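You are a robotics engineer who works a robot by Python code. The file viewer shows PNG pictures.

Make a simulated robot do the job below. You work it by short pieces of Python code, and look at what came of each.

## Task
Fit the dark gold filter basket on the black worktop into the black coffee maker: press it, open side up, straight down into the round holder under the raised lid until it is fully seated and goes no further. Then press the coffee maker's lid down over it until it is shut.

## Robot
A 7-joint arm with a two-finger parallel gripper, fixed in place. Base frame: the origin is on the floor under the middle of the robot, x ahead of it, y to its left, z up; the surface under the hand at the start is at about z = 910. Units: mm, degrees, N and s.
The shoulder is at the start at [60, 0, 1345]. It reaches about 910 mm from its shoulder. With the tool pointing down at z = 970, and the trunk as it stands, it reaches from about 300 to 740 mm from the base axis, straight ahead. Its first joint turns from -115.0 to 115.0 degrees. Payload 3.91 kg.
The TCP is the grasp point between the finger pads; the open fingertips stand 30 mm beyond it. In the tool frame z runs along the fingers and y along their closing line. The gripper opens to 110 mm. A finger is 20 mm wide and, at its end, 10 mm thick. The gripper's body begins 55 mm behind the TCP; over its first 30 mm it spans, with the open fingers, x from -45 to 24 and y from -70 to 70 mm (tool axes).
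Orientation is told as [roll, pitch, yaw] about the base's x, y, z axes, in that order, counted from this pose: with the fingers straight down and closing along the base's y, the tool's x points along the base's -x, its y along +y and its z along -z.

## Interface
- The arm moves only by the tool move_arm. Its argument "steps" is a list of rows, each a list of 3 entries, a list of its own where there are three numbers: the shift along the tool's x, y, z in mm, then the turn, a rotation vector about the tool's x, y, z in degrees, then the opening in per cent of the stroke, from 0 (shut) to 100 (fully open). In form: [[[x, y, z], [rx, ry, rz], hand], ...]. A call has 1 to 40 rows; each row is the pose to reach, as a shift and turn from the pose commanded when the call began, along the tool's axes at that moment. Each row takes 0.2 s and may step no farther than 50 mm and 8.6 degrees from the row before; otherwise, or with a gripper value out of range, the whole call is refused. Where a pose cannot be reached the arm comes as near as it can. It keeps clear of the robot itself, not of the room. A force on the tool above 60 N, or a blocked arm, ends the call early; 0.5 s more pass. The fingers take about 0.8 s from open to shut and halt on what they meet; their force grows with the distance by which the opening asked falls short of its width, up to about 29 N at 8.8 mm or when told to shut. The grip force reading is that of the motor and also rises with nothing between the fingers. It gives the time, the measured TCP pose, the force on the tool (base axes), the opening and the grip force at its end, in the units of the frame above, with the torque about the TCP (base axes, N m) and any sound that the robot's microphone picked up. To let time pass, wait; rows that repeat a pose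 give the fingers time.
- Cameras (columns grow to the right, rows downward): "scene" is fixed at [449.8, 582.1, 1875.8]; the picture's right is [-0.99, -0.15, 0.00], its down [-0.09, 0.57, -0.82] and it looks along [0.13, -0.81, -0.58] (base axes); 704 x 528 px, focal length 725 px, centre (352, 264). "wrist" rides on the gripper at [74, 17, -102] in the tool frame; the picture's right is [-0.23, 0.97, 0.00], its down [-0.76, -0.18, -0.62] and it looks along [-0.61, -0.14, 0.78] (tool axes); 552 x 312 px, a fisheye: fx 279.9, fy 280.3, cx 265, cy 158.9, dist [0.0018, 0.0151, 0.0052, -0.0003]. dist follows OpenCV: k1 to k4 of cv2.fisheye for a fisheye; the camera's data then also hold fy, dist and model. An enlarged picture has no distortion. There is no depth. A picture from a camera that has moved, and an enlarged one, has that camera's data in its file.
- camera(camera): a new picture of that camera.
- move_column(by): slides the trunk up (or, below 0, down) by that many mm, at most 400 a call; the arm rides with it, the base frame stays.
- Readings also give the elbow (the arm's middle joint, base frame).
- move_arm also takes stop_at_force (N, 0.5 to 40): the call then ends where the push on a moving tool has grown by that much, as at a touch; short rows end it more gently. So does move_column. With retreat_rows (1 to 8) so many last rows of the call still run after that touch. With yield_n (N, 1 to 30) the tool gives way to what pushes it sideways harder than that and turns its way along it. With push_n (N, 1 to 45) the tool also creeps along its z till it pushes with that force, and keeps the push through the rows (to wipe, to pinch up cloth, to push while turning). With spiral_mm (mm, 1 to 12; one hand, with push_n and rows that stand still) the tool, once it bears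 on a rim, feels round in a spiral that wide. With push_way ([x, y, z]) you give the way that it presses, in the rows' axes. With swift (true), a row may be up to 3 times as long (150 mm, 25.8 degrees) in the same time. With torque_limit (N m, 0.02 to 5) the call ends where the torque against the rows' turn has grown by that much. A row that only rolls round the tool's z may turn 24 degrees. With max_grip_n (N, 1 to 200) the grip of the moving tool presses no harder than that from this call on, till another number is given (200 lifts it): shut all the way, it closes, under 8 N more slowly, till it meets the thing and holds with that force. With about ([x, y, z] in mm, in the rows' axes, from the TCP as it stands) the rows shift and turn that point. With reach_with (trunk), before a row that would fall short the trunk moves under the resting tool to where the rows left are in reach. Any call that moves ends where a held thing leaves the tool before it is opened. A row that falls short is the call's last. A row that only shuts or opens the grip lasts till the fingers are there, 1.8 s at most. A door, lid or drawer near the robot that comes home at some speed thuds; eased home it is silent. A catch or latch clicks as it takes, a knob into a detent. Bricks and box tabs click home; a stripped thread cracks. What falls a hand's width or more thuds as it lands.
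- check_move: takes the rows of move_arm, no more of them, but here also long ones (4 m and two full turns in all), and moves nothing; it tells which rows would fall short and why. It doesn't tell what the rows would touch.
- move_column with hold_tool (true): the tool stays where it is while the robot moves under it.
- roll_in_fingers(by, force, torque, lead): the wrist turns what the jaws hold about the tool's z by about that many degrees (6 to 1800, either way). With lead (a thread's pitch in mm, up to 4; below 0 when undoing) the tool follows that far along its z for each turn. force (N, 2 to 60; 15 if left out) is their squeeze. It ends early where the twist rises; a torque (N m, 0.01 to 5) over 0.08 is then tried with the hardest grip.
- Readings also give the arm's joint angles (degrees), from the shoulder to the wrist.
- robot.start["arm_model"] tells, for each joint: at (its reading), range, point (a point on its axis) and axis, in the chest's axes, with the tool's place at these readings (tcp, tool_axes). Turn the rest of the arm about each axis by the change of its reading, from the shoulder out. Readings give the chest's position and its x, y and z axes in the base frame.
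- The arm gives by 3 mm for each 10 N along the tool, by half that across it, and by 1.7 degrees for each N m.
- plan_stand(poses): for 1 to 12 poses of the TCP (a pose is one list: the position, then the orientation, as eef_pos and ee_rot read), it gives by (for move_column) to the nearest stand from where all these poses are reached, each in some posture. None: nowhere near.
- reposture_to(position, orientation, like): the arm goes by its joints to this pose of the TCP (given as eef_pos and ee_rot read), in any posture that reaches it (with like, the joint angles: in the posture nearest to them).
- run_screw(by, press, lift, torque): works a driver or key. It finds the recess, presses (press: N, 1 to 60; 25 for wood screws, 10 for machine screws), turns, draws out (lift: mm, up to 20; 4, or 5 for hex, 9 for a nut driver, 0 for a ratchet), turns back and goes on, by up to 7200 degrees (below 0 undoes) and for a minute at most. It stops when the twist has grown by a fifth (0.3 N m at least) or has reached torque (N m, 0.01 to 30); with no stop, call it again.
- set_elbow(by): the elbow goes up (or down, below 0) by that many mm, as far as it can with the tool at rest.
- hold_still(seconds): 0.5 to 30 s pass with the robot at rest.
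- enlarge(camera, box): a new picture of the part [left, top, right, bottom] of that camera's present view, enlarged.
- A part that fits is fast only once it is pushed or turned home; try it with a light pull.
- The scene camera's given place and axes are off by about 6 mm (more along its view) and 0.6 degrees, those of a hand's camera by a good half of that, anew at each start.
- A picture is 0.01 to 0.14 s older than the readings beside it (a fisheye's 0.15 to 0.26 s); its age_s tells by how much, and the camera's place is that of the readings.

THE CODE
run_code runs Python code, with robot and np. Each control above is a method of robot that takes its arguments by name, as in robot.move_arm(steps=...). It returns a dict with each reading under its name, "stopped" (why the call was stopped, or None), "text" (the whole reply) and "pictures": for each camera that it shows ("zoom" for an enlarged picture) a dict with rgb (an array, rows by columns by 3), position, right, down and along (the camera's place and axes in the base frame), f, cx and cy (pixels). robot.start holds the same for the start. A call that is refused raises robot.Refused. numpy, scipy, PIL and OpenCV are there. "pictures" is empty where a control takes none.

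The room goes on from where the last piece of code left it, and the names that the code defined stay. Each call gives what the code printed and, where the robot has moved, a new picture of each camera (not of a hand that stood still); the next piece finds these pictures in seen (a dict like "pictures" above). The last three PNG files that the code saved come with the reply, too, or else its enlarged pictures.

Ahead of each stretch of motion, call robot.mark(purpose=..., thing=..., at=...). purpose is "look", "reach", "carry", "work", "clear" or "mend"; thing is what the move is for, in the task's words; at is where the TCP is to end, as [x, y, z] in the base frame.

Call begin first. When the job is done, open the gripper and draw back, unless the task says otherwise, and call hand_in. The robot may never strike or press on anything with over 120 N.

Request:
begin()

```text
The code runs in /workdir/runs/start0.
clock: 0.0
eef_pos: [451.3, 135.5, 1520.3]
ee_rot: [0.0, 0.0, -0.2]
ft_force: [1.1, 0.5, 0.2]
ft_torque: [0.02, 0.02, -0.03]
width: 109.8
grasp_force: 0.0
joint angles: [-1.8, 9.9, 20.9, 87.0, -3.5, 83.8, 22.8]
elbow: [161.4, 15.3, 1719.8]
trunk travel left (down, up): [-930.0, 60.0]
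chest position: [0.7, -0.9, 1344.0]
chest axes: [[1.0, -0.0002, -0.0002], [0.0002, 1.0, -0.0001], [0.0002, 0.0001, 1.0]]
at 0 s; pictures: scene, wrist
```

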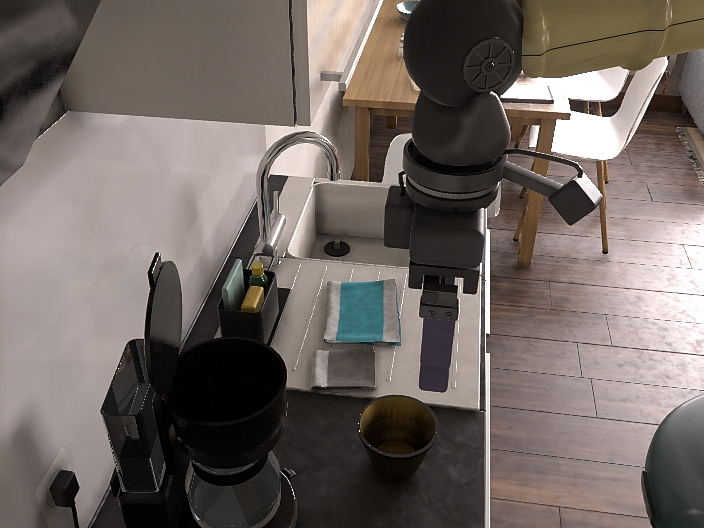

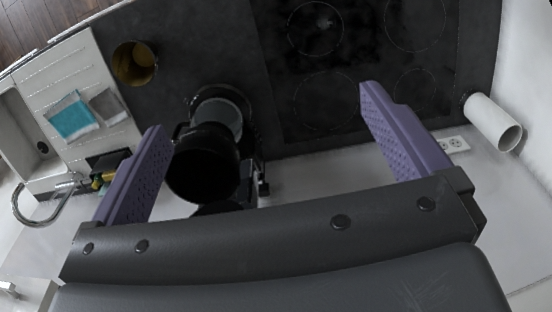

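```python
import pprint
s=robot.start
for k,v in s.items():
    if k=='pictures':
        for c,p in v.items():
            print(c,{kk:vv for kk,vv in p.items() if kk!='rgb'})
    elif k!='text': print(k,v)
from PIL import Image
def save(p,name): Image.fromarray(np.asarray(p['rgb']).astype(np.uint8)).save(name)
z1=robot.enlarge(camera='scene',box=[340,380,460,490])['pictures']['zoom']
z2=robot.enlarge(camera='scene',box=[80,240,340,528])['pictures']['zoom']
z3=robot.enlarge(camera='wrist',box=[90,25,180,105])['pictures']['zoom']
for z in (z1,z2,z3): print({kk:vv for kk,vv in z.items() if kk!='rgb'}, z['rgb'].shape)
save(z1,'z1.png');save(z2,'z2.png');save(z3,'z3.png')
```

```text
stopped None
clock 0.0
eef_pos [451.3, 135.5, 1520.3]
ee_rot [0.0, 0.0, -0.2]
ft_force [1.1, 0.5, 0.2]
ft_torque [0.02, 0.02, -0.03]
width 109.8
grasp_force 0.0
joint angles [-1.8, 9.9, 20.9, 87.0, -3.5, 83.8, 22.8]
elbow [161.4, 15.3, 1719.8]
trunk travel left (down, up) [-930.0, 60.0]
chest position [0.7, -0.9, 1344.0]
chest axes [[1.0, -0.0002, -0.0002], [0.0002, 1.0, -0.0001], [0.0002, 0.0001, 1.0]]
scene {'position': array([ 449.8,  582.1, 1875.8]), 'right': array([-0.9881, -0.154 ,  0.    ]), 'down': array([-0.0892,  0.5724, -0.8151]), 'along': array([ 0.1256, -0.8054, -0.5793]), 'f': 725.3, 'cx': 352.0, 'cy': 264.0, 'age_s': 0.098}
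wrist {'position': array([ 376.8,  154.1, 1621.4]), 'right': array([0.2268, 0.9739, 0.001 ]), 'down': array([ 0.7617, -0.1779,  0.6229]), 'along': array([ 0.6069, -0.1404, -0.7823]), 'f': 279.9, 'cx': 265.0, 'cy': 158.9, 'fy': 280.3, 'dist': array([ 0.0018,  0.0151,  0.0052, -0.0003]), 'model': 'fisheye', 'age_s': 0.235}
arm_model {'at': [-1.79, 9.86, 20.91, 86.97, -3.51, 83.81, 22.84], 'range': [[-112.0, 112.0], [-18.0, 155.0], [-147.0, 147.0], [2.0, 147.0], [-164.0, 164.0], [-115.0, 115.0], [-172.0, 172.0]], 'point': [[59.8, -0.1, -99.8], [59.8, -0.1, 0.2], [79.7, 0.5, 115.1], [160.3, 16.5, 377.0], [256.3, 54.3, 403.5], [450.4, 135.9, 380.8], [450.4, 135.9, 310.8]], 'axis': [[0.0002, 0.0001, -1.0], [-0.0313, 0.9995, 0.0], [0.171, 0.0053, 0.9853], [-0.3807, 0.9227, 0.0611], [0.9165, 0.3853, -0.1075], [-0.3875, 0.9219, 0.0003], [0.0002, 0.0004, -1.0]], 'slides': [False, False, False, False, False, False, False], 'tcp': [450.4, 136.0, 175.8], 'tool_axes': [[-1.0, 0.0007, -0.0002], [0.0007, 1.0, 0.0004], [0.0002, 0.0004, -1.0]]}
{'position': array([ 449.8,  582.1, 1875.8]), 'right': array([-0.9881, -0.154 ,  0.    ]), 'down': array([-0.0892,  0.5724, -0.8151]), 'along': array([ 0.1256, -0.8054, -0.5793]), 'f': 3481.6, 'cx': 121.6, 'cy': -556.8, 'age_s': 0.098} (528, 704, 3)
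{'position': array([ 449.8,  582.1, 1875.8]), 'right': array([-0.9881, -0.154 ,  0.    ]), 'down': array([-0.0892,  0.5724, -0.8151]), 'along': array([ 0.1256, -0.8054, -0.5793]), 'f': 1329.8, 'cx': 612.3, 'cy': 44.0, 'age_s': 0.098} (528, 704, 3)
{'position': array([ 376.8,  154.1, 1621.4]), 'right': array([0.2268, 0.9739, 0.001 ]), 'down': array([ 0.7617, -0.1779,  0.6229]), 'along': array([ 0.6069, -0.1404, -0.7823]), 'f': 1173.9, 'cx': 924.0, 'cy': 746.7, 'age_s': 0.235} (552, 552, 3)
at 0 s; pictures: z1.png, z2.png, z3.png
```

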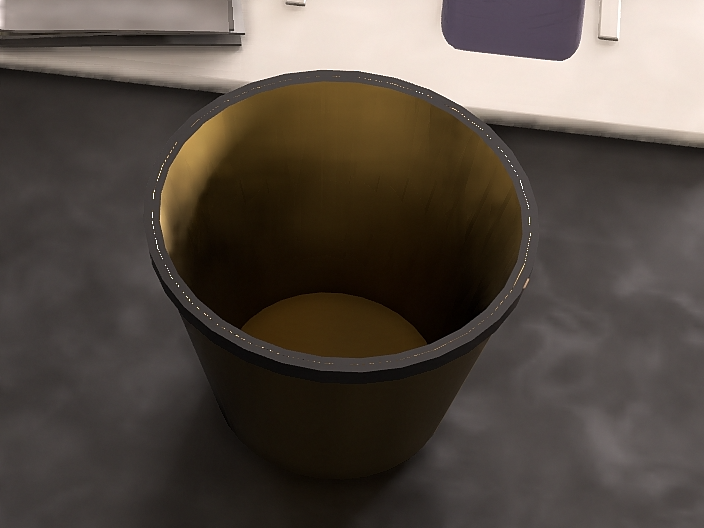

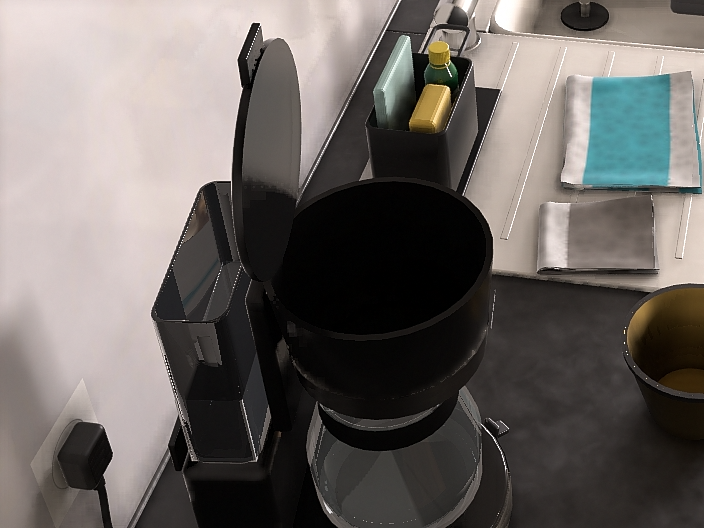

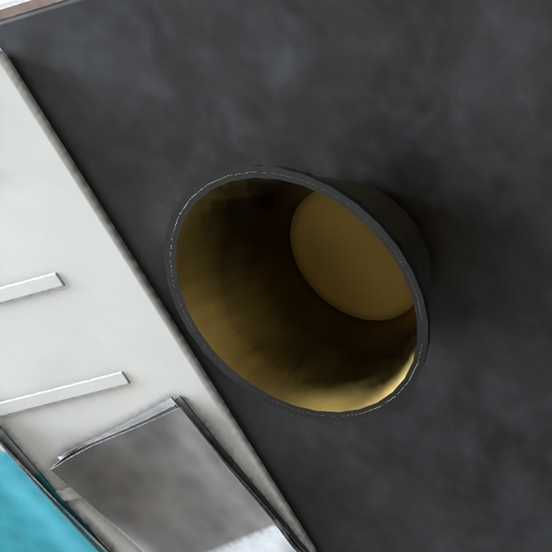

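```python
def gam(p,name,g=0.5):
    a=np.asarray(p['rgb']).astype(float)/255
    Image.fromarray((255*a**g).astype(np.uint8)).save(name)
z4=robot.enlarge(camera='scene',box=[140,320,310,450])['pictures']['zoom']
z5=robot.enlarge(camera='wrist',box=[145,75,285,225])['pictures']['zoom']
z6=robot.enlarge(camera='scene',box=[90,240,230,420])['pictures']['zoom']
for z in (z4,z5,z6): print({kk:vv for kk,vv in z.items() if kk!='rgb'}, z['rgb'].shape)
gam(z4,'z4.png');gam(z5,'z5.png');gam(z6,'z6.png')
```

```text
{'position': array([ 449.8,  582.1, 1875.8]), 'right': array([-0.9881, -0.154 ,  0.    ]), 'down': array([-0.0892,  0.5724, -0.8151]), 'along': array([ 0.1256, -0.8054, -0.5793]), 'f': 2946.0, 'cx': 867.8, 'cy': -227.4, 'age_s': 0.098} (528, 704, 3)
{'position': array([ 376.8,  154.1, 1621.4]), 'right': array([0.2268, 0.9739, 0.001 ]), 'down': array([ 0.7617, -0.1779,  0.6229]), 'along': array([ 0.6069, -0.1404, -0.7823]), 'f': 942.6, 'cx': 463.4, 'cy': 310.3, 'age_s': 0.235} (552, 552, 3)
{'position': array([ 449.8,  582.1, 1875.8]), 'right': array([-0.9881, -0.154 ,  0.    ]), 'down': array([-0.0892,  0.5724, -0.8151]), 'along': array([ 0.1256, -0.8054, -0.5793]), 'f': 2127.6, 'cx': 915.2, 'cy': 70.4, 'age_s': 0.098} (528, 704, 3)
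at 0 s; pictures: z4.png, z5.png, z6.png
```

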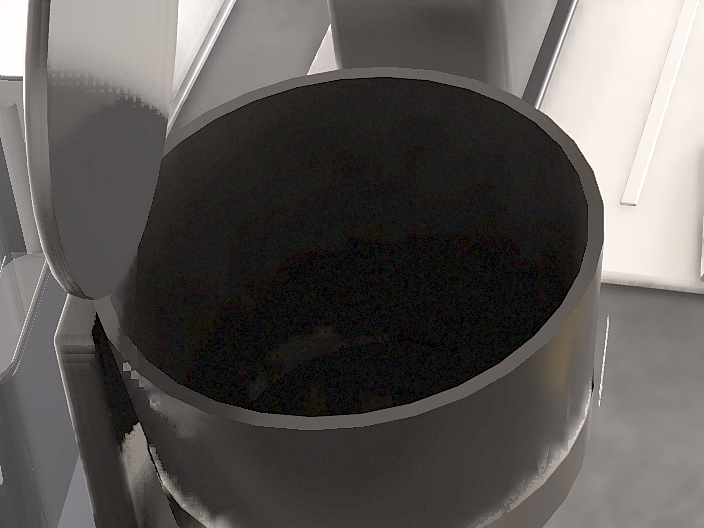

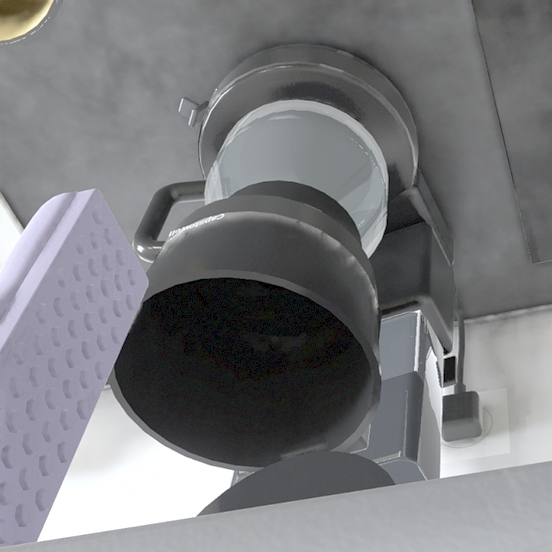

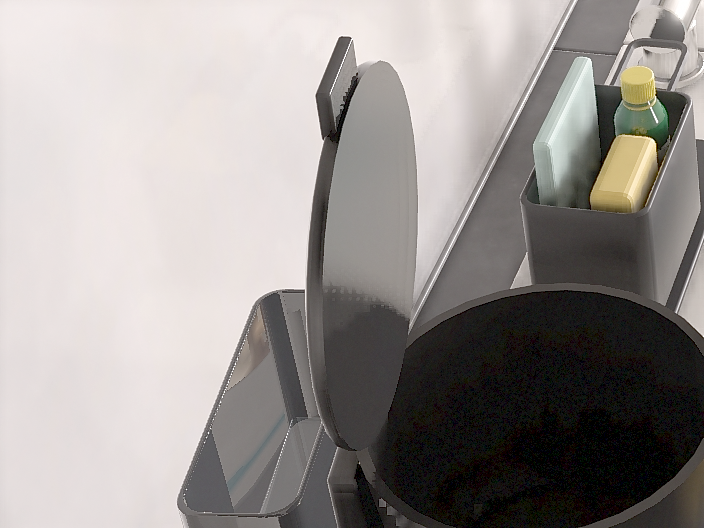

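```python
from scipy.optimize import least_squares
import cv2
def ray(p,u,v):
    if p.get('model')=='fisheye':
        K=np.array([[p['f'],0,p['cx']],[0,p['fy'],p['cy']],[0,0,1.]])
        x,y=cv2.fisheye.undistortPoints(np.array([[[u,v]]],float),K,np.array(p['dist'],float))[0,0]
    else:
        x=(u-p['cx'])/p['f']; y=(v-p['cy'])/p['f']
    d=x*np.array(p['right'])+y*np.array(p['down'])+np.array(p['along'])
    return d/np.linalg.norm(d)
def onz(p,u,v,z):
    d=ray(p,u,v); o=np.array(p['position']); return o+d*(z-o[2])/d[2]
def proj(p,P):
    P=np.atleast_2d(P)-np.array(p['position'])
    c=np.stack([P@p['right'],P@p['down'],P@p['along']],1)
    if p.get('model')=='fisheye':
        r=np.hypot(c[:,0],c[:,1]); th=np.arctan2(r,c[:,2]); k=p['dist']
        td=th*(1+k[0]*th**2+k[1]*th**4+k[2]*th**6+k[3]*th**8)
        return np.stack([p['cx']+p['f']*td*c[:,0]/r,p['cy']+p['fy']*td*c[:,1]/r],1)
    return np.stack([p['cx']+p['f']*c[:,0]/c[:,2],p['cy']+p['f']*c[:,1]/c[:,2]],1)
def tri(obs):
    A=np.zeros((3,3));b=np.zeros(3)
    for p,u,v in obs:
        d=ray(p,u,v);M=np.eye(3)-np.outer(d,d);A+=M;b+=M@p['position']
    X=np.linalg.solve(A,b)
    return X,[np.linalg.norm(np.cross(X-p['position'],ray(p,u,v))) for p,u,v in obs]
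def fitc(sets,x0,z=None):
    def f(x):
        zz=x[2] if z is None else z
        return np.concatenate([[np.linalg.norm(onz(p,u,v,zz)[:2]-x[:2])-x[3] for u,v in pts] for p,pts in sets])
    r=least_squares(f,x0); 
    if z is not None: r.x[2]=z
    return r.x.round(1),np.std(r.fun).round(2)
b1=[(340,70),(147,220),(540,222),(340,372),(200,110),(480,119),(200,322),(480,335),(260,80),(420,85)]
b1i=[(340,82),(161,215),(523,220),(340,357)]
b3=[(255,164),(165,255),(430,330),(335,417),(200,180),(330,189),(390,247),(400,396),(250,391),(190,328)]
print(fitc([(z1,b1),(z3,b3)],[470,-90,1000,55]))
for z in (980,990,1000,1010): print(z,fitc([(z1,b1)],[470,-90,1000,55],z),fitc([(z3,b3)],[470,-90,1000,55],z))
h4i=[(380,77),(588,220),(310,416),(200,128),(280,91),(480,97),(550,139),(560,305),(480,372),(400,404),(220,403),(150,363),(118,321)]
h4o=[(380,67),(604,220),(310,430),(220,104),(480,84),(560,130),(570,316),(480,388),(220,418)]
h5i=[(230,278),(290,291),(350,333),(372,385),(355,425),(150,435),(115,370),(160,292),(200,457)]
print(fitc([(z4,h4i),(z5,h5i)],[650,50,1200,65]))
for z in (1180,1200,1220,1240): print(z,fitc([(z4,h4i)],[650,50,1200,65],z),fitc([(z4,h4o)],[650,50,1200,65],z),fitc([(z5,h5i)],[650,50,1200,65],z))
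```

```text
(array([ 496.9, -202.3, 1009.4,   64.1]), np.float64(2.13))
980 (array([ 500.9, -229.6,  980. ,   67.1]), np.float64(0.41)) (array([ 500.4, -218.4,  980. ,   66. ]), np.float64(1.29))
990 (array([ 500.3, -220.5,  990. ,   66.3]), np.float64(0.4)) (array([ 498.5, -212.6,  990. ,   64.9]), np.float64(1.27))
1000 (array([ 499.8, -211.5, 1000. ,   65.6]), np.float64(0.4)) (array([ 496.5, -206.8, 1000. ,   63.9]), np.float64(1.25))
1010 (array([ 499.2, -202.4, 1010. ,   64.8]), np.float64(0.39)) (array([ 494.6, -201. , 1010. ,   62.9]), np.float64(1.23))
(array([ 714. ,  -56.9, 1217.9,   74.9]), np.float64(1.82))
1180 (array([ 731. ,  -94.8, 1180. ,   79.5]), np.float64(0.49)) (array([ 731.2,  -94.6, 1180. ,   85.1]), np.float64(0.37)) (array([ 743.3,  -75.2, 1180. ,   81.4]), np.float64(1.48))
1200 (array([ 722.9,  -75.4, 1200. ,   77.2]), np.float64(0.48)) (array([ 723.1,  -75.1, 1200. ,   82.6]), np.float64(0.36)) (array([ 726.7,  -64.8, 1200. ,   77.7]), np.float64(1.41))
1220 (array([ 714.8,  -55.9, 1220. ,   74.9]), np.float64(0.47)) (array([ 715. ,  -55.7, 1220. ,   80.2]), np.float64(0.35)) (array([ 710.1,  -54.4, 1220. ,   74. ]), np.float64(1.34))
1240 (array([ 706.7,  -36.5, 1240. ,   72.6]), np.float64(0.45)) (array([ 706.9,  -36.2, 1240. ,   77.7]), np.float64(0.34)) (array([ 693.5,  -44. , 1240. ,   70.3]), np.float64(1.28))
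at 0 s; pictures: none, as the robot has not moved
```

```python
def circ(c,r,n=90):
    t=np.linspace(0,2*np.pi,n); return np.stack([c[0]+r*np.cos(t),c[1]+r*np.sin(t),np.full(n,c[2])],1)
def over(p,curves,name,g=0.5,scale=1):
    a=(255*(np.asarray(p['rgb']).astype(float)/255)**g).astype(np.uint8).copy()
    if scale!=1: a=cv2.resize(a,None,fx=scale,fy=scale,interpolation=cv2.INTER_CUBIC)
    cols=[(255,0,0),(0,255,0),(0,128,255),(255,255,0),(255,0,255),(0,255,255)]
    for i,C in enumerate(curves):
        for u,v in proj(p,C):
            if abs(u)<5000 and abs(v)<5000: cv2.circle(a,(int(round(u*scale)),int(round(v*scale))),1,cols[i%6],-1)
    Image.fromarray(a).save(name)
over(z3,[circ([494.6,-201,1010],62.9)],'o1.png',scale=2)
acc=np.mean([robot.enlarge(camera='scene',box=[140,320,310,450])['pictures']['zoom']['rgb'].astype(float) for i in range(6)],0)
a=cv2.GaussianBlur(acc,(0,0),1.5); Image.fromarray(np.clip(a*25,0,255).astype(np.uint8)).save('o2.png')
acc=np.mean([robot.enlarge(camera='wrist',box=[155,130,255,215])['pictures']['zoom']['rgb'].astype(float) for i in range(6)],0)
a=cv2.GaussianBlur(acc,(0,0),1.5); Image.fromarray(np.clip(a*20,0,255).astype(np.uint8)).save('o3.png')
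```

```text
at 0 s; pictures: o1.png, o2.png, o3.png
```

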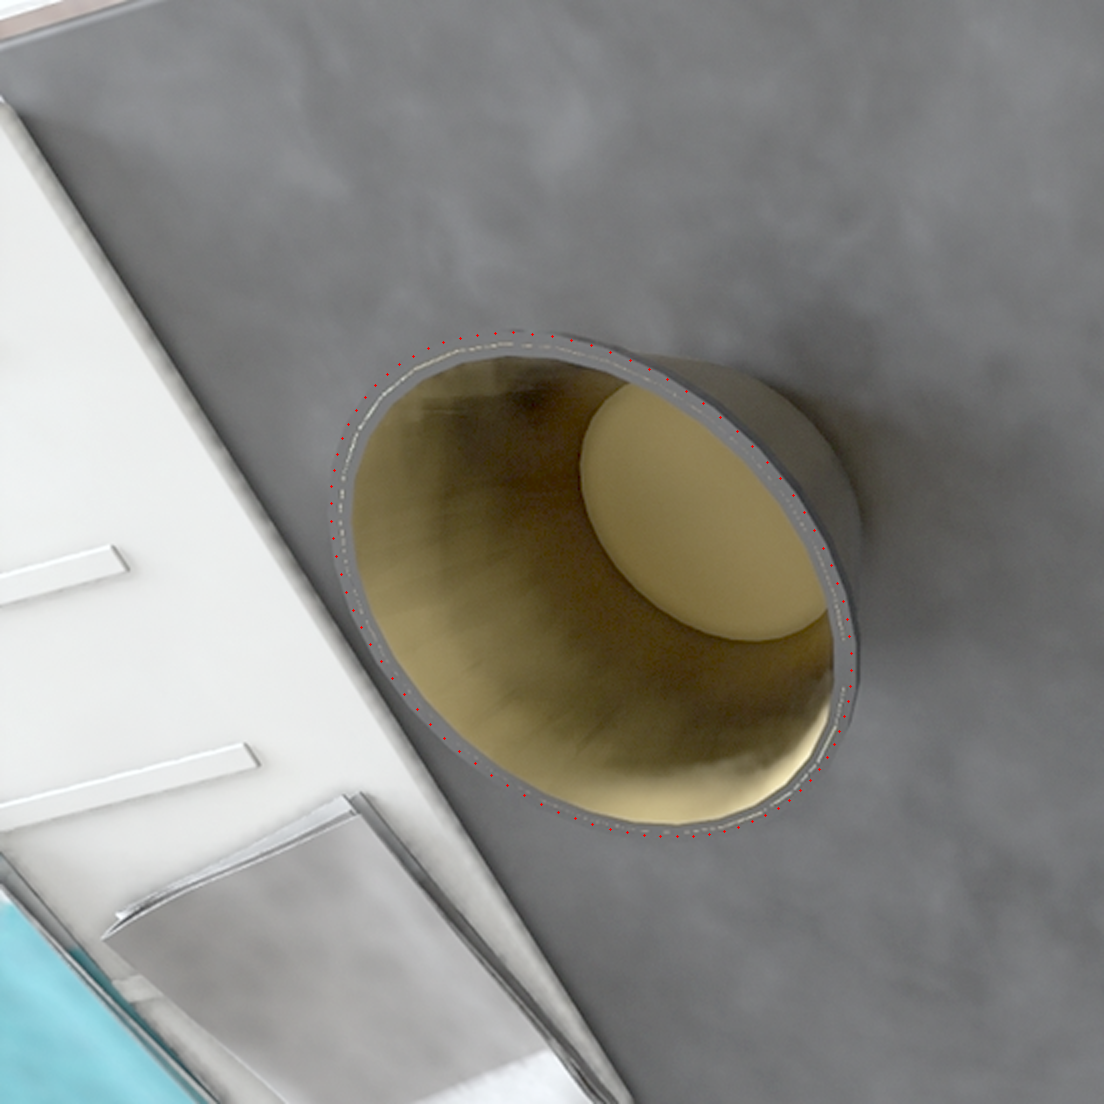

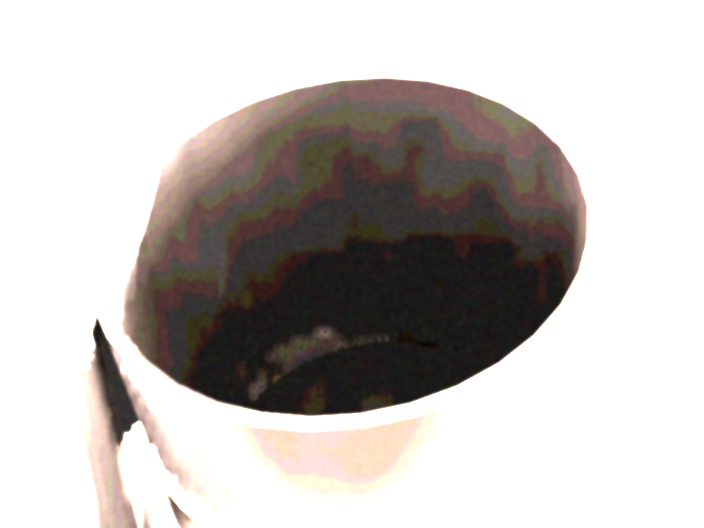

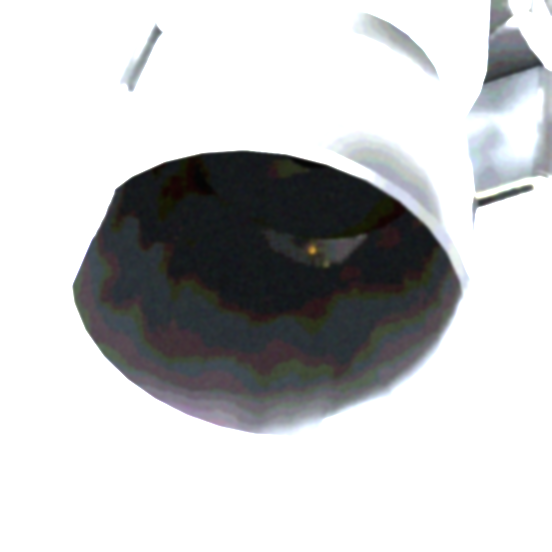

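```python
def refine(p,c,r,score,w=3.0,angs=None,sign=1):
    # find the edge along radial lines
    from scipy.ndimage import map_coordinates, gaussian_filter1d
    pts=[]
    for t in (np.radians(angs) if angs is not None else np.linspace(0,2*np.pi,72,endpoint=False)):
        rr=np.linspace(r-w,r+w,61)
        P=np.stack([c[0]+rr*np.cos(t),c[1]+rr*np.sin(t),np.full(61,c[2])],1)
        uv=proj(p,P); s=map_coordinates(score,[uv[:,1],uv[:,0]],order=1)
        g=gaussian_filter1d(s,2,order=1)*sign if sign else np.abs(gaussian_filter1d(s,2,order=1))
        i=np.argmax(g)
        if 3<i<57: pts.append(uv[i])
    return pts
def gold(p):
    a=cv2.GaussianBlur(p['rgb'].astype(float),(0,0),0.7); return (a[...,0]-a[...,2])/(a.sum(2)+10)
e1=refine(z1,[499.2,-202.4,1010],59.5,gold(z1),sign=-1); e3=refine(z3,[494.6,-201,1010],58.5,gold(z3),sign=-1)
for z in (1000,1005,1010): print(z,fitc([(z1,e1)],[470,-90,1000,55],z),fitc([(z3,e3)],[470,-90,1000,55],z))
fl3=[(u/2,v/2) for u,v in [(625,387),(590,420),(580,465),(595,530),(640,592),(700,631),(760,640),(822,615)]]
fl1=[(243,327),(270,304),(327,292),(380,303),(410,323),(426,344)]
for z in (905,910,915,920): print('floor',z,fitc([(z1,fl1)],[497,-200,1000,35],z),fitc([(z3,fl3)],[497,-200,1000,35],z))
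hb=[(252,403),(280,375),(320,354),(360,343),(400,340),(435,344)]
for z in (1100,1110,1120,1130,1140): print('seat',z,fitc([(z4,hb)],[715,-56,1000,35],z))
# lid: underside circle in z6
lid6=[(383,61),(405,90),(415,150),(417,220),(414,300),(400,380),(380,435),(358,451),(337,425),(326,360),(323,280),(327,200),(337,140)]
def lidcirc(x,n=360):
    c=x[:3];az,el,r=np.radians(x[3]),np.radians(x[4]),x[5]
    f=np.array([np.cos(az),np.sin(az),0]); h=np.array([-np.sin(az),np.cos(az),0]); up=f*np.cos(el)+np.array([0,0,np.sin(el)])
    t=np.linspace(0,2*np.pi,n); return c+r*(np.outer(np.cos(t),h)+np.outer(np.sin(t),up))
def f(x):
    uv=proj(z6,lidcirc(np.r_[x,80.2],3000)); return [np.min(np.linalg.norm(uv-np.array(q),axis=1)) for q in lid6]
for az0 in (170,200,220):
    r=least_squares(f,[790,-30,1300,az0,95],diff_step=1e-3); print(r.x.round(1),np.std(r.fun))
z7=robot.enlarge(camera='scene',box=[0,0,352,264])['pictures']['zoom']; gam(z7,'z7.png',0.8)
z8=robot.enlarge(camera='wrist',box=[0,100,300,312])['pictures']['zoom']; gam(z8,'z8.png',0.7)
```

```text
1000 (array([ 500.6, -211.8, 1000. ,   59.9]), np.float64(0.23)) (array([ 497.5, -207. , 1000. ,   59.5]), np.float64(0.29))
1005 (array([ 500.3, -207.3, 1005. ,   59.6]), np.float64(0.22)) (array([ 496.5, -204.1, 1005. ,   59. ]), np.float64(0.28))
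1010 (array([ 500. , -202.8, 1010. ,   59.3]), np.float64(0.22)) (array([ 495.5, -201.2, 1010. ,   58.6]), np.float64(0.28))
floor 905 (array([ 501.4, -224.2,  905. ,   36.5]), np.float64(0.18)) (array([ 499.7, -213.8,  905. ,   37.5]), np.float64(0.2))
floor 910 (array([ 501.2, -220.1,  910. ,   36.3]), np.float64(0.18)) (array([ 498.8, -211.2,  910. ,   37.3]), np.float64(0.2))
floor 915 (array([ 500.9, -215.9,  915. ,   36.1]), np.float64(0.18)) (array([ 498. , -208.6,  915. ,   37. ]), np.float64(0.2))
floor 920 (array([ 500.6, -211.8,  920. ,   35.9]), np.float64(0.17)) (array([ 497.1, -206. ,  920. ,   36.7]), np.float64(0.2))
seat 1100 (array([ 723.8,  -74.9, 1100. ,   50.1]), np.float64(0.2))
seat 1110 (array([ 720.3,  -66.5, 1110. ,   49.5]), np.float64(0.2))
seat 1120 (array([ 327711.4, -497769.7,    1120. ,  595475.7]), np.float64(4.91))
seat 1130 (array([ 713.2,  -49.5, 1130. ,   48.2]), np.float64(0.19))
seat 1140 (array([ 709.7,  -41.1, 1140. ,   47.5]), np.float64(0.19))
[ 776.6  -53.1 1299.7  188.1   88.3] 0.5059488579848741
[ 647.7  189.5 1551.   195.3   86.3] 5.211016629807192
[ 781.   -54.6 1298.1  209.9   70.8] 0.6132890893195708
at 0 s; pictures: z7.png, z8.png
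```

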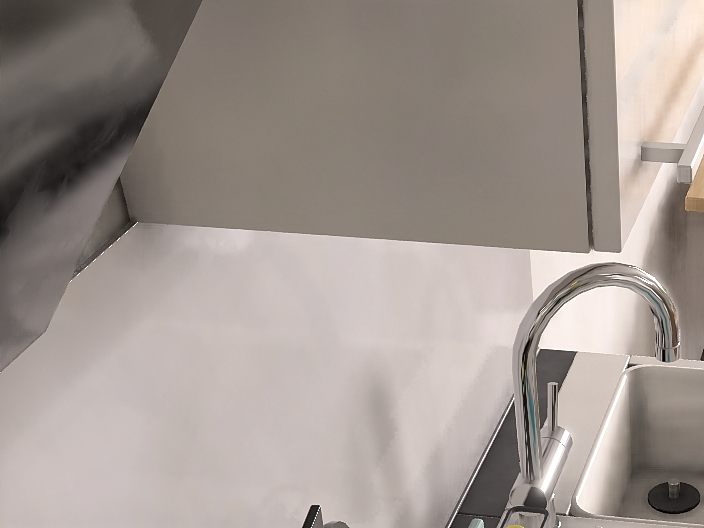

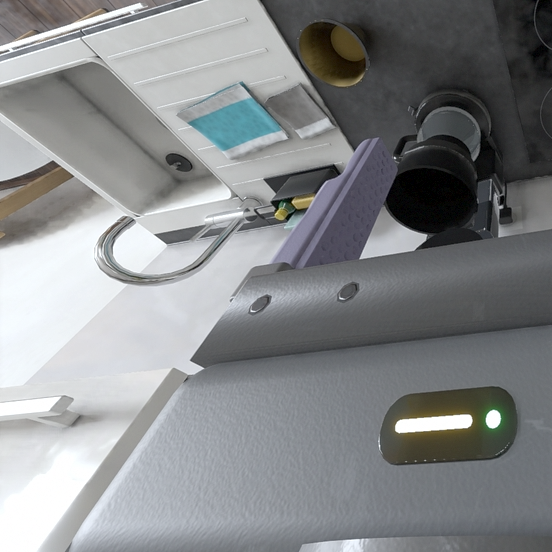

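```python
S=robot.start['pictures']['scene'];W=robot.start['pictures']['wrist']
print('back edge',onz(S,90,524,910),onz(z7,540,349,910),onz(z7,450,522,910),'front',onz(S,486,500,910),onz(S,486,300,910))
print('back edge wrist',onz(W,270,161,910),onz(W,440,131,910))
def onx(p,u,v,x):
    d=ray(p,u,v); o=np.array(p['position']); return o+d*(x-o[0])/d[0]
def ony(p,u,v,y):
    d=ray(p,u,v); o=np.array(p['position']); return o+d*(y-o[1])/d[1]
print('cab front corner',tri([(z7,620,251),(z8,175,368)]))
for x in (980,1000,1020):
    c=onx(z7,137,222,x); print(x,'cab back',c,'front',onz(z7,620,251,c[2]), 'hood',onx(z7,68,283,x),onx(z7,47,329,x),onx(z7,0,371,x))
z9=robot.enlarge(camera='scene',box=[0,0,140,200])['pictures']['zoom']; gam(z9,'z9.png',0.6)
z10=robot.enlarge(camera='scene',box=[90,400,310,528])['pictures']['zoom']; gam(z10,'z10.png',0.5)
```

```text
back edge [949.11274198 -21.41336669 910.        ] [  950.74988634 -1150.10937607   910.        ] [ 951.16124876 -727.2639034   910.        ] front [ 351.47623504 -158.50429488  910.        ] [ 354.14832716 -673.0604844   910.        ]
back edge wrist [940.95004144  40.35360671 910.        ] [946.37188124 639.96867064 910.        ]
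cab front corner (array([ 630.11938552, -230.86176592, 1492.59751447]), [np.float64(2.761946856687067), np.float64(2.7619468566871843)])
980 cab back [ 980.         -283.17860411 1468.74592111] front [ 641.81152588 -288.16909145 1468.74592111] hood [ 980.         -188.965054   1467.75553438] [ 980.         -155.38887855 1452.34352336] [ 980.         -101.4880939  1452.26302079]
1000 cab back [1000.         -315.81831004 1453.39118407] front [ 649.05451063 -320.99704661 1453.39118407] hood [1000.         -218.05087271 1452.36343835] [1000.         -183.20814971 1436.3700614 ] [1000.         -127.27414044 1436.28652214]
1020 cab back [1020.         -348.45801596 1438.03644703] front [ 656.29749539 -353.82500178 1438.03644703] hood [1020.         -247.13669142 1436.97134233] [1020.         -211.02742088 1420.39659944] [1020.         -153.06018699 1420.31002349]
at 0 s; pictures: z9.png, z10.png
```

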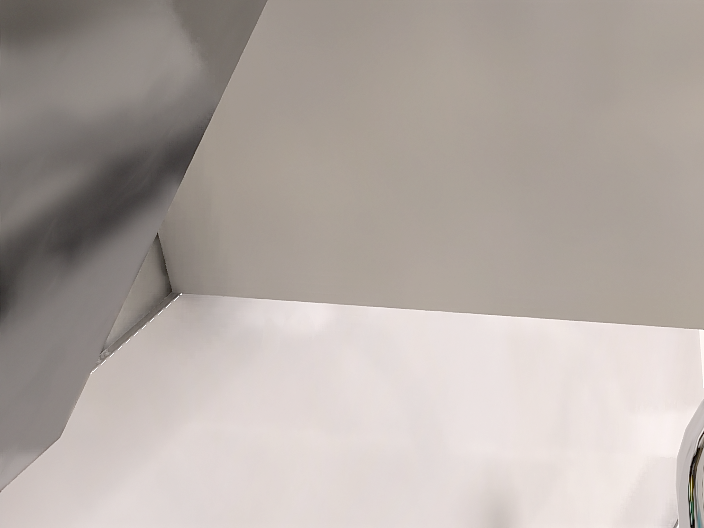

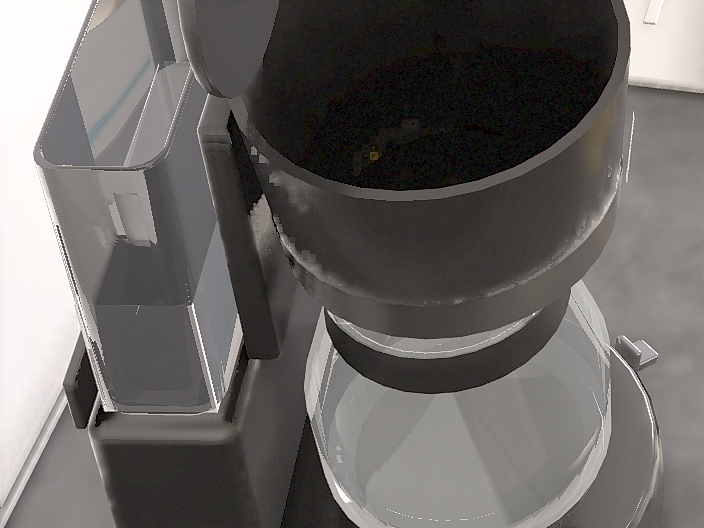

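```python
print('hob',onz(W,284,143,912),onz(W,455,113,912),onz(W,251,0,912))
for y in (-110,-60,0,40,80):
    print(y,ony(z7,47,329,y).round(),ony(z7,120,178,y).round(),ony(z7,200,0,y).round())
z11=robot.enlarge(camera='wrist',box=[430,130,552,312])['pictures']['zoom']; gam(z11,'z11.png',1.0)
z12=robot.enlarge(camera='wrist',box=[430,0,552,160])['pictures']['zoom']; gam(z12,'z12.png',1.0)
z13=robot.enlarge(camera='scene',box=[360,0,704,400])['pictures']['zoom']; gam(z13,'z13.png',0.7)
for u,v in [(552,312),(510,312),(552,200),(490,240)]: print(ray(W,u,v).round(2), onx(W,u,v,950).round())
```

```text
hob [879.15411888  98.57298109 912.        ] [880.85114945 690.90697886 912.        ] [443.17118953 104.74582103 912.        ]
-110 [ 947. -110. 1478.] [ 878. -110. 1575.] [ 811. -110. 1672.]
-60 [ 911.  -60. 1507.] [ 847.  -60. 1597.] [ 785.  -60. 1687.]
0 [ 868.    0. 1542.] [ 810.    0. 1623.] [ 754.    0. 1704.]
40 [ 840.   40. 1565.] [ 785.   40. 1640.] [ 733.   40. 1716.]
80 [ 811.   80. 1588.] [ 760.   80. 1658.] [ 712.   80. 1728.]
[ 0.77  0.64 -0.08] [ 950.  631. 1565.]
[ 0.83  0.54 -0.14] [ 950.  531. 1526.]
[ 0.6   0.72 -0.34] [ 950.  840. 1300.]
[ 0.76  0.55 -0.36] [ 950.  569. 1348.]
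at 0 s; pictures: z11.png, z12.png, z13.png
```

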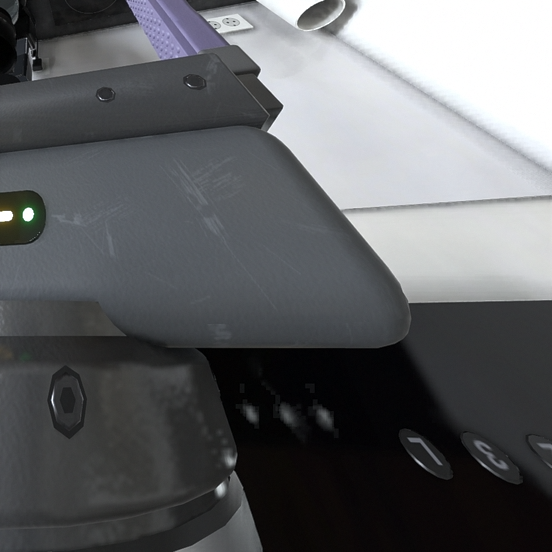

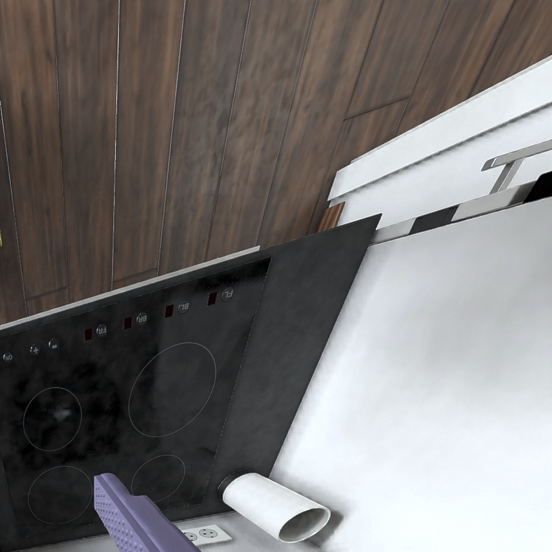

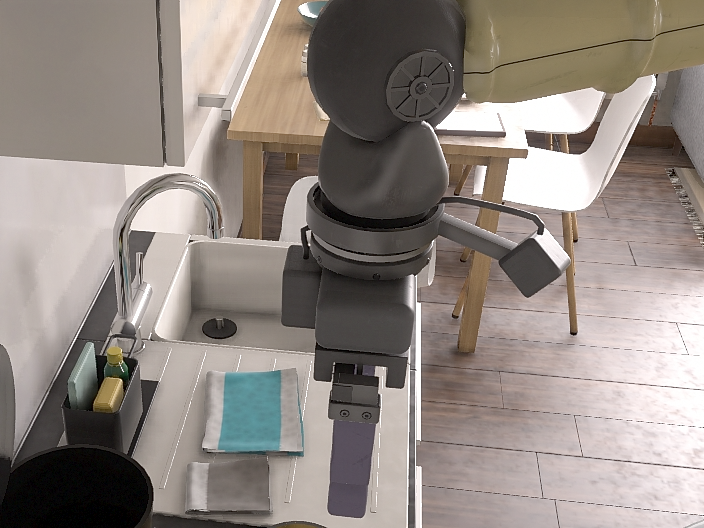

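```python
def line_y(obs):
    A=[];b=[]
    for p,u,v in obs:
        d=ray(p,u,v);o=p['position'];n=np.array([d[2],-d[0]]);A.append(n);b.append(n@np.array([o[0],o[2]]))
    return np.linalg.lstsq(np.array(A),np.array(b),rcond=None)[0]
print('hood edge x,z',line_y([(z7,47,329),(z11,415,302)]),line_y([(z7,0,371),(z11,550,300)]),'splash',line_y([(z7,68,283),(z11,350,209)]))
from scipy.spatial.transform import Rotation as Rot
R0=np.diag([-1.,1,-1])
def Rof(rpy): return Rot.from_euler('xyz',rpy,degrees=True).as_matrix()@R0
def rpyof(R): return Rot.from_matrix(R@R0.T).as_euler('xyz',degrees=True)
for poses in ([[500,-260,995,0,0,0]],[[715,-115,1200,0,0,0]],[[715,-115,1330,0,0,0]],[[500,-260,995,0,0,0],[715,-115,1200,0,0,0],[715,-115,1330,0,0,0]],[[440,-205,995,0,0,90],[655,-56,1200,0,0,90],[655,-56,1330,0,0,90]],[[500,-145,995,0,0,0],[715,4,1200,0,0,0],[715,4,1330,0,0,0],[715,-56,1150,0,0,0],[810,-40,1380,0,-40,0]]):
    print(robot.plan_stand(poses=poses)['text'])
```

```text
hood edge x,z [ 795.71490407 1599.52707187] [ 795.14863806 1599.92689752] splash [ 954.92827902 1487.05085122]
by: 0.0
by: 0.0
by: None
by: None
by: 0.0
by: None
at 0 s; pictures: scene, wrist
```

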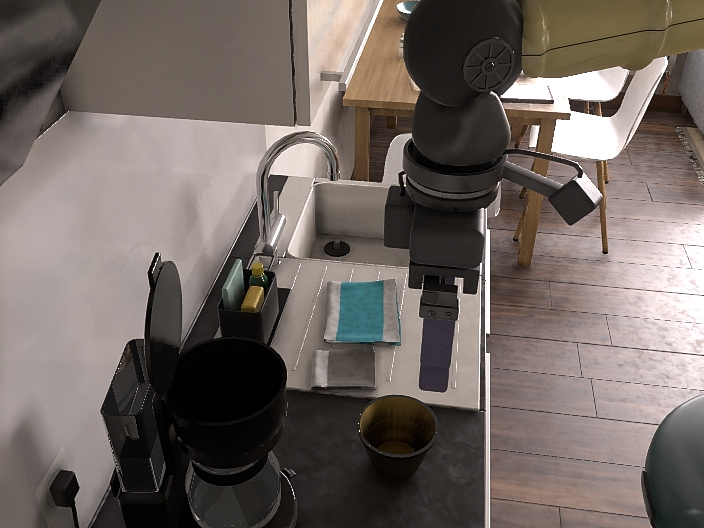

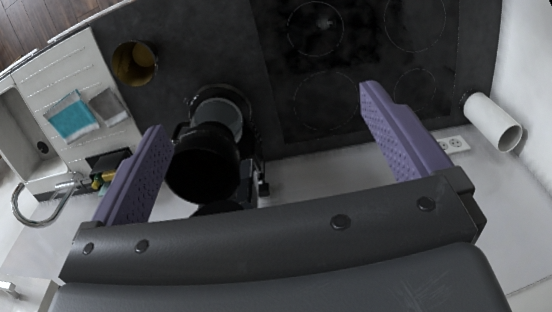

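```python
def prof(p,pts,c,z0):
    def f(x): return [np.linalg.norm(onz(p,u,v,x[0])[:2]-np.array(c))-x[1] for u,v in pts]
    r=least_squares(f,[z0,50]); return r.x.round(1),np.std(r.fun).round(2)
print('seat',prof(z4,hb,(715,-55.8),1120))
print('cyl low',prof(z10,[(275,232),(310,272),(370,298),(440,305),(520,290),(580,252),(612,208)],(715,-55.8),1150))
print('cone low',prof(z10,[(300,285),(330,313),(380,334),(430,340),(500,328),(560,297),(597,255)],(715,-55.8),1150))
def avg(cam,box,n=12):
    ps=[robot.enlarge(camera=cam,box=box)['pictures']['zoom'] for i in range(n)]
    p=dict(ps[0]); p['rgb']=np.mean([q['rgb'].astype(float) for q in ps],0); return p
a1=avg('scene',[185,375,265,430]); a=cv2.GaussianBlur(a1['rgb'].mean(2),(0,0),1.5); Image.fromarray(np.clip((a-0.8)*60,0,255).astype(np.uint8)).save('o1.png')
a2=avg('wrist',[175,145,235,190]); a=cv2.GaussianBlur(a2['rgb'].mean(2),(0,0),1.5); Image.fromarray(np.clip((a-0.8)*60,0,255).astype(np.uint8)).save('o2.png')
z14=robot.enlarge(camera='wrist',box=[340,65,490,215])['pictures']['zoom']; gam(z14,'z14.png',0.7)
```

```text
seat (array([1121.1,   50.3]), np.float64(0.33))
cyl low (array([1151.5,   73.3]), np.float64(1.48))
cone low (array([1127.5,   69.5]), np.float64(0.25))
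at 0 s; pictures: o1.png, o2.png, z14.png
```

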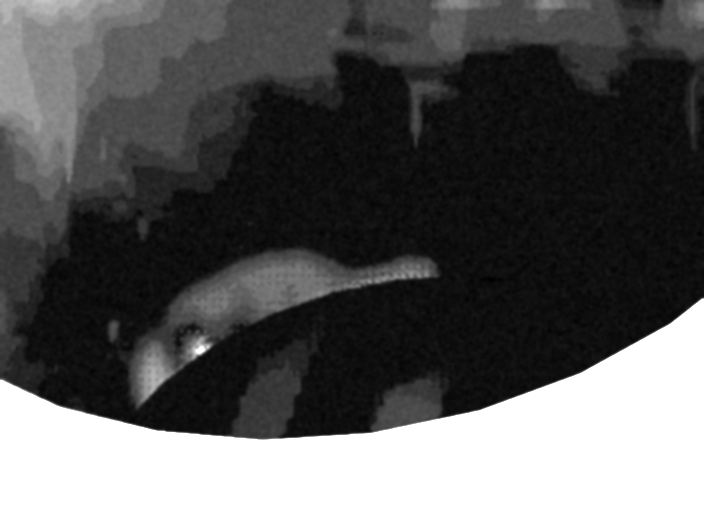

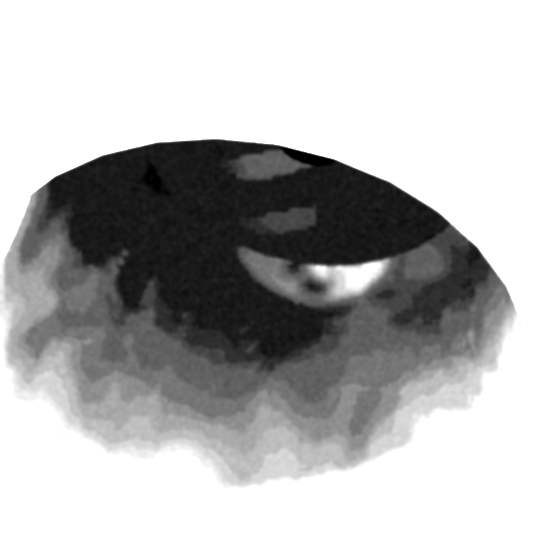

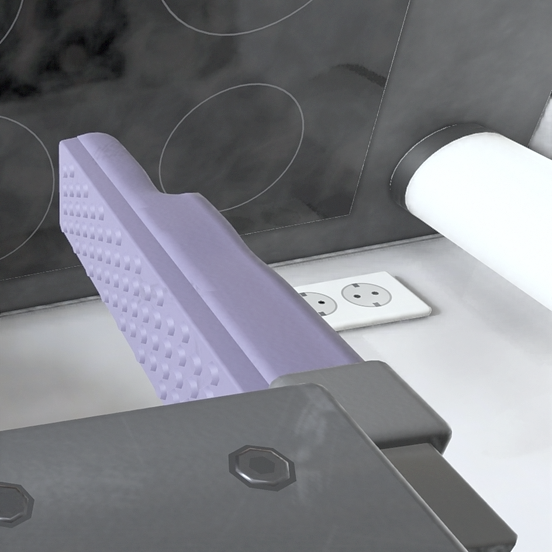

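```python
P0=np.array(s['eef_pos']);Rs=Rof(s['ee_rot'])
def intool(p,u,v,xt,P=P0,R=Rs):
    o=R.T@(p['position']-P);d=R.T@ray(p,u,v);return o+d*(xt-o[0])/d[0]
for uv in [(60,141),(77,137),(100,133),(118,141),(160,192),(197,194),(240,238),(275,272),(362,362),(240,391),(270,385)]:
    print(uv,intool(z14,*uv,10).round(1),intool(z14,*uv,12).round(1))
print(intool(z14,61,230,-10),intool(z14,163,402,-10))
print('wrist seat',prof(a2,[(240,246),(290,260),(340,264),(388,257),(445,229)],(710.1,-54.4),1120))
am=s['arm_model']
pts=np.array(am['point']);axs=np.array(am['axis']);q0=np.array(am['at']);rng=np.array(am['range'])
def fk(q,chest=np.array([0.7,-0.9,1344.])):
    R=np.eye(3);t=np.zeros(3);J=[]
    for i in range(7):
        J.append(R@pts[i]+t+chest)
        Ri=Rot.from_rotvec(axs[i]/np.linalg.norm(axs[i])*np.radians(q[i]-q0[i])).as_matrix()
        t=t+R@(pts[i]-Ri@pts[i]);R=R@Ri
    return R@np.array(am['tcp'])+t+chest,R@np.array(am['tool_axes']).T,np.array(J)
for q4 in (2,10,20,30,40,50,87):
    q=q0.copy();q[3]=q4;J=fk(q)[2];print(q4,np.linalg.norm(J[5]-J[1]))
def rel(P,R,Pt,Rt): return [list(map(float,R.T@(np.array(Pt)-P))),list(map(float,np.degrees(Rot.from_matrix(R.T@Rt).as_rotvec())))]
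for tp in ([713,-56,1335,0,0,0],[713,-56,1220,0,0,0],[700,-56,1330,0,0,0],[713,-56,1335,0,-5,0],[713,-56,1335,0,-10,0]):
    print(tp,robot.plan_stand(poses=[tp])['text'], '|', robot.check_move(steps=[rel(P0,Rs,tp[:3],Rof(tp[3:]))+[50]])['text'])
```

```text
(60, 141) [10.  55.  31.7] [12.  53.8 27.6]
(77, 137) [10.  58.3 31.9] [12.  57.1 27.8]
(100, 133) [10.  62.6 31.5] [12.  61.3 27.4]
(118, 141) [10.  64.4 26.6] [12.  63.  22.6]
(160, 192) [10.  64.   5.2] [12.  62.6  1.9]
(197, 194) [10.  68.7  2.3] [12.  67.2 -0.9]
(240, 238) [ 10.   68.8 -11.9] [ 12.   67.2 -14.7]
(275, 272) [ 10.   69.  -21.2] [ 12.   67.5 -23.7]
(362, 362) [ 10.   69.  -40.3] [ 12.   67.5 -42.2]
(240, 391) [ 10.   55.  -41.8] [ 12.   53.9 -43.6]
(270, 385) [ 10.   58.4 -41.6] [ 12.   57.2 -43.4]
[-10.          54.80072983  30.58335207] [-10.          55.25357152 -23.2375563 ]
wrist seat (array([1113.9,   54.6]), np.float64(0.2))
2 701.1992719719867
10 703.9074023240398
20 702.5272361535307
30 695.8643644581579
40 683.9713599003379
50 666.9422473759215
87 561.9582650623014
[713, -56, 1335, 0, 0, 0] by: None | every row is in reach
[713, -56, 1220, 0, 0, 0] by: 0.0 | every row is in reach
[700, -56, 1330, 0, 0, 0] by: None | every row is in reach
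[713, -56, 1335, 0, -5, 0] by: 0.0 | every row is in reach
[713, -56, 1335, 0, -10, 0] by: 0.0 | every row is in reach
at 0 s; pictures: scene, wrist
```

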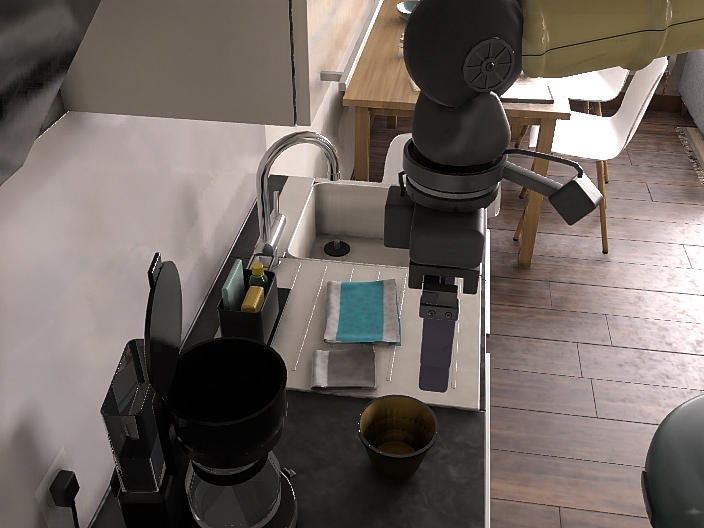

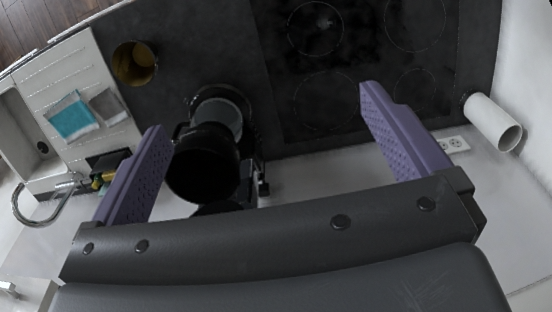

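```python
from scipy.spatial.transform import Slerp
from scipy.interpolate import CubicSpline
CMD={'P':np.array([451.2,135.3,1520.0]),'R':Rof([0,0,-0.05]),'g':100.}
LOG=[]
def rows_of(poses): return [rel(CMD['P'],CMD['R'],P,R)+[float(g)] for P,R,g in poses]
def show(r):
    print({k:r[k] for k in ('stopped','clock','eef_pos','ee_rot','ft_force','ft_torque','width','grasp_force','joint angles','elbow','chest position') if k in r})
def run(poses,full=False,**kw):
    r=robot.move_arm(steps=rows_of(poses),**kw); LOG.append(r)
    if r['stopped'] is None: CMD.update(P=np.array(poses[-1][0],float),R=poses[-1][1],g=poses[-1][2])
    else: CMD.update(P=np.array(r['eef_pos'],float),R=Rof(r['ee_rot']))
    print(r['text'])
    return r
def ease(n,a=0.3):
    t=np.linspace(0,1,2001); v=np.minimum(1,np.minimum(t,1-t)/a); v=np.sin(v*np.pi/2)
    c=np.cumsum(v); c=(c-c[0])/(c[-1]-c[0]); return np.interp(np.arange(1,n+1)/n,t,c)
def line(Pt,rpy,g,n):
    Rt=Rof(rpy); sl=Slerp([0,1],Rot.from_matrix([CMD['R'],Rt]))
    return [(CMD['P']+(np.array(Pt)-CMD['P'])*u,sl(min(u,1)).as_matrix(),CMD['g']+(g-CMD['g'])*u) for u in ease(n)]
zL=robot.enlarge(camera='wrist',box=[80,110,200,230])['pictures']['zoom']
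tgt=[498,-205,1070]
ps=line(tgt,[0,0,0],62,17)
print(robot.check_move(steps=rows_of(ps))['text'], max(np.linalg.norm(np.diff([p[0] for p in ps],axis=0),axis=1)))
robot.mark(purpose='reach',thing='dark gold filter basket',at=[498,-205,1008])
r=run(ps)
gam(zL,'zL.png',0.7)
```

```text
every row is in reach 42.586333261397044
clock: 3.9
eef_pos: [498.7, -205.3, 1068.3]
ee_rot: [-0.2, 0.0, 0.2]
ft_force: [0.7, -0.2, 0.5]
ft_torque: [0.0, 0.0, -0.03]
width: 69.0
grasp_force: 0.1
joint angles: [29.0, 53.0, 5.5, 105.2, -12.0, 22.3, -14.7]
elbow: [352.9, -159.4, 1549.7]
joints allow a turn about the tool's z of: [250.0, -200.0]
trunk travel left (down, up): [-930.0, 60.0]
chest position: [0.9, -1.0, 1344.0]
chest axes: [[1.0, -0.0002, -0.0003], [0.0002, 1.0, 0.0], [0.0003, 0.0, 1.0]]
at 4 s; pictures: scene, wrist, zL.png
```

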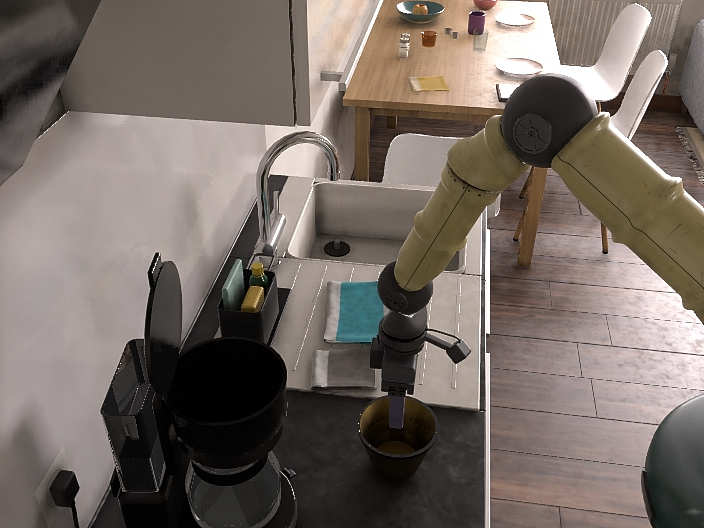

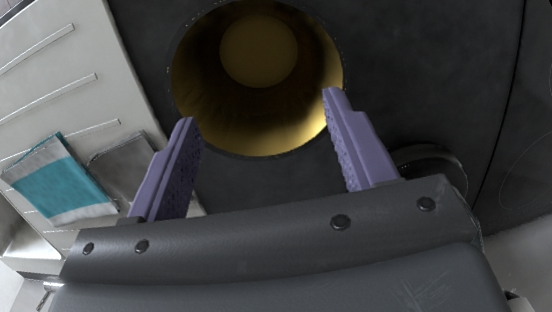

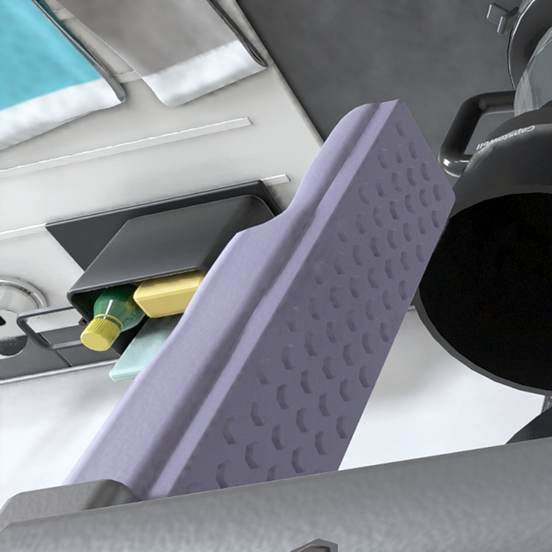

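```python
P1=np.array(r['eef_pos']);R1=Rof(r['ee_rot'])
w1=robot.enlarge(camera='wrist',box=[160,0,360,180])['pictures']['zoom']
s1=robot.enlarge(camera='scene',box=[340,370,460,490])['pictures']['zoom']
def tips(P,R,w): return np.array([P+R@np.array([x,y,30.]) for y in (-w/2,w/2) for x in (10,-10)])
print(proj(zL,tips(P0,Rs,109.8)),proj(z14,tips(P0,Rs,109.8)),proj(w1,tips(P1,R1,69)),proj(s1,tips(P1,R1,69)))
over(w1,[circ([498,-205,1005],59.3),tips(P1,R1,69)],'o1.png',scale=2)
over(s1,[circ([498,-205,1005],59.3),tips(P1,R1,69)],'o2.png',scale=2)
```

```text
[[ 413.8278954    99.36883324]
 [ 468.44326367  201.02408917]
 [1148.78532397  -54.43146687]
 [1148.99769623   70.14204309]] [[-449.70243259  251.63774261]
 [-411.66771303  322.431537  ]
 [  62.1296867   144.52958846]
 [  62.27758499  231.28389712]] [[136.37023198 362.86985849]
 [166.21145997 432.20219503]
 [438.31978069 298.20673666]
 [446.15174983 377.06203351]] [[384.68529979 111.28428432]
 [329.50806825 105.2344004 ]
 [366.78783676 256.08030382]
 [308.86614368 249.40158483]]
at 4 s; pictures: o1.png, o2.png
```

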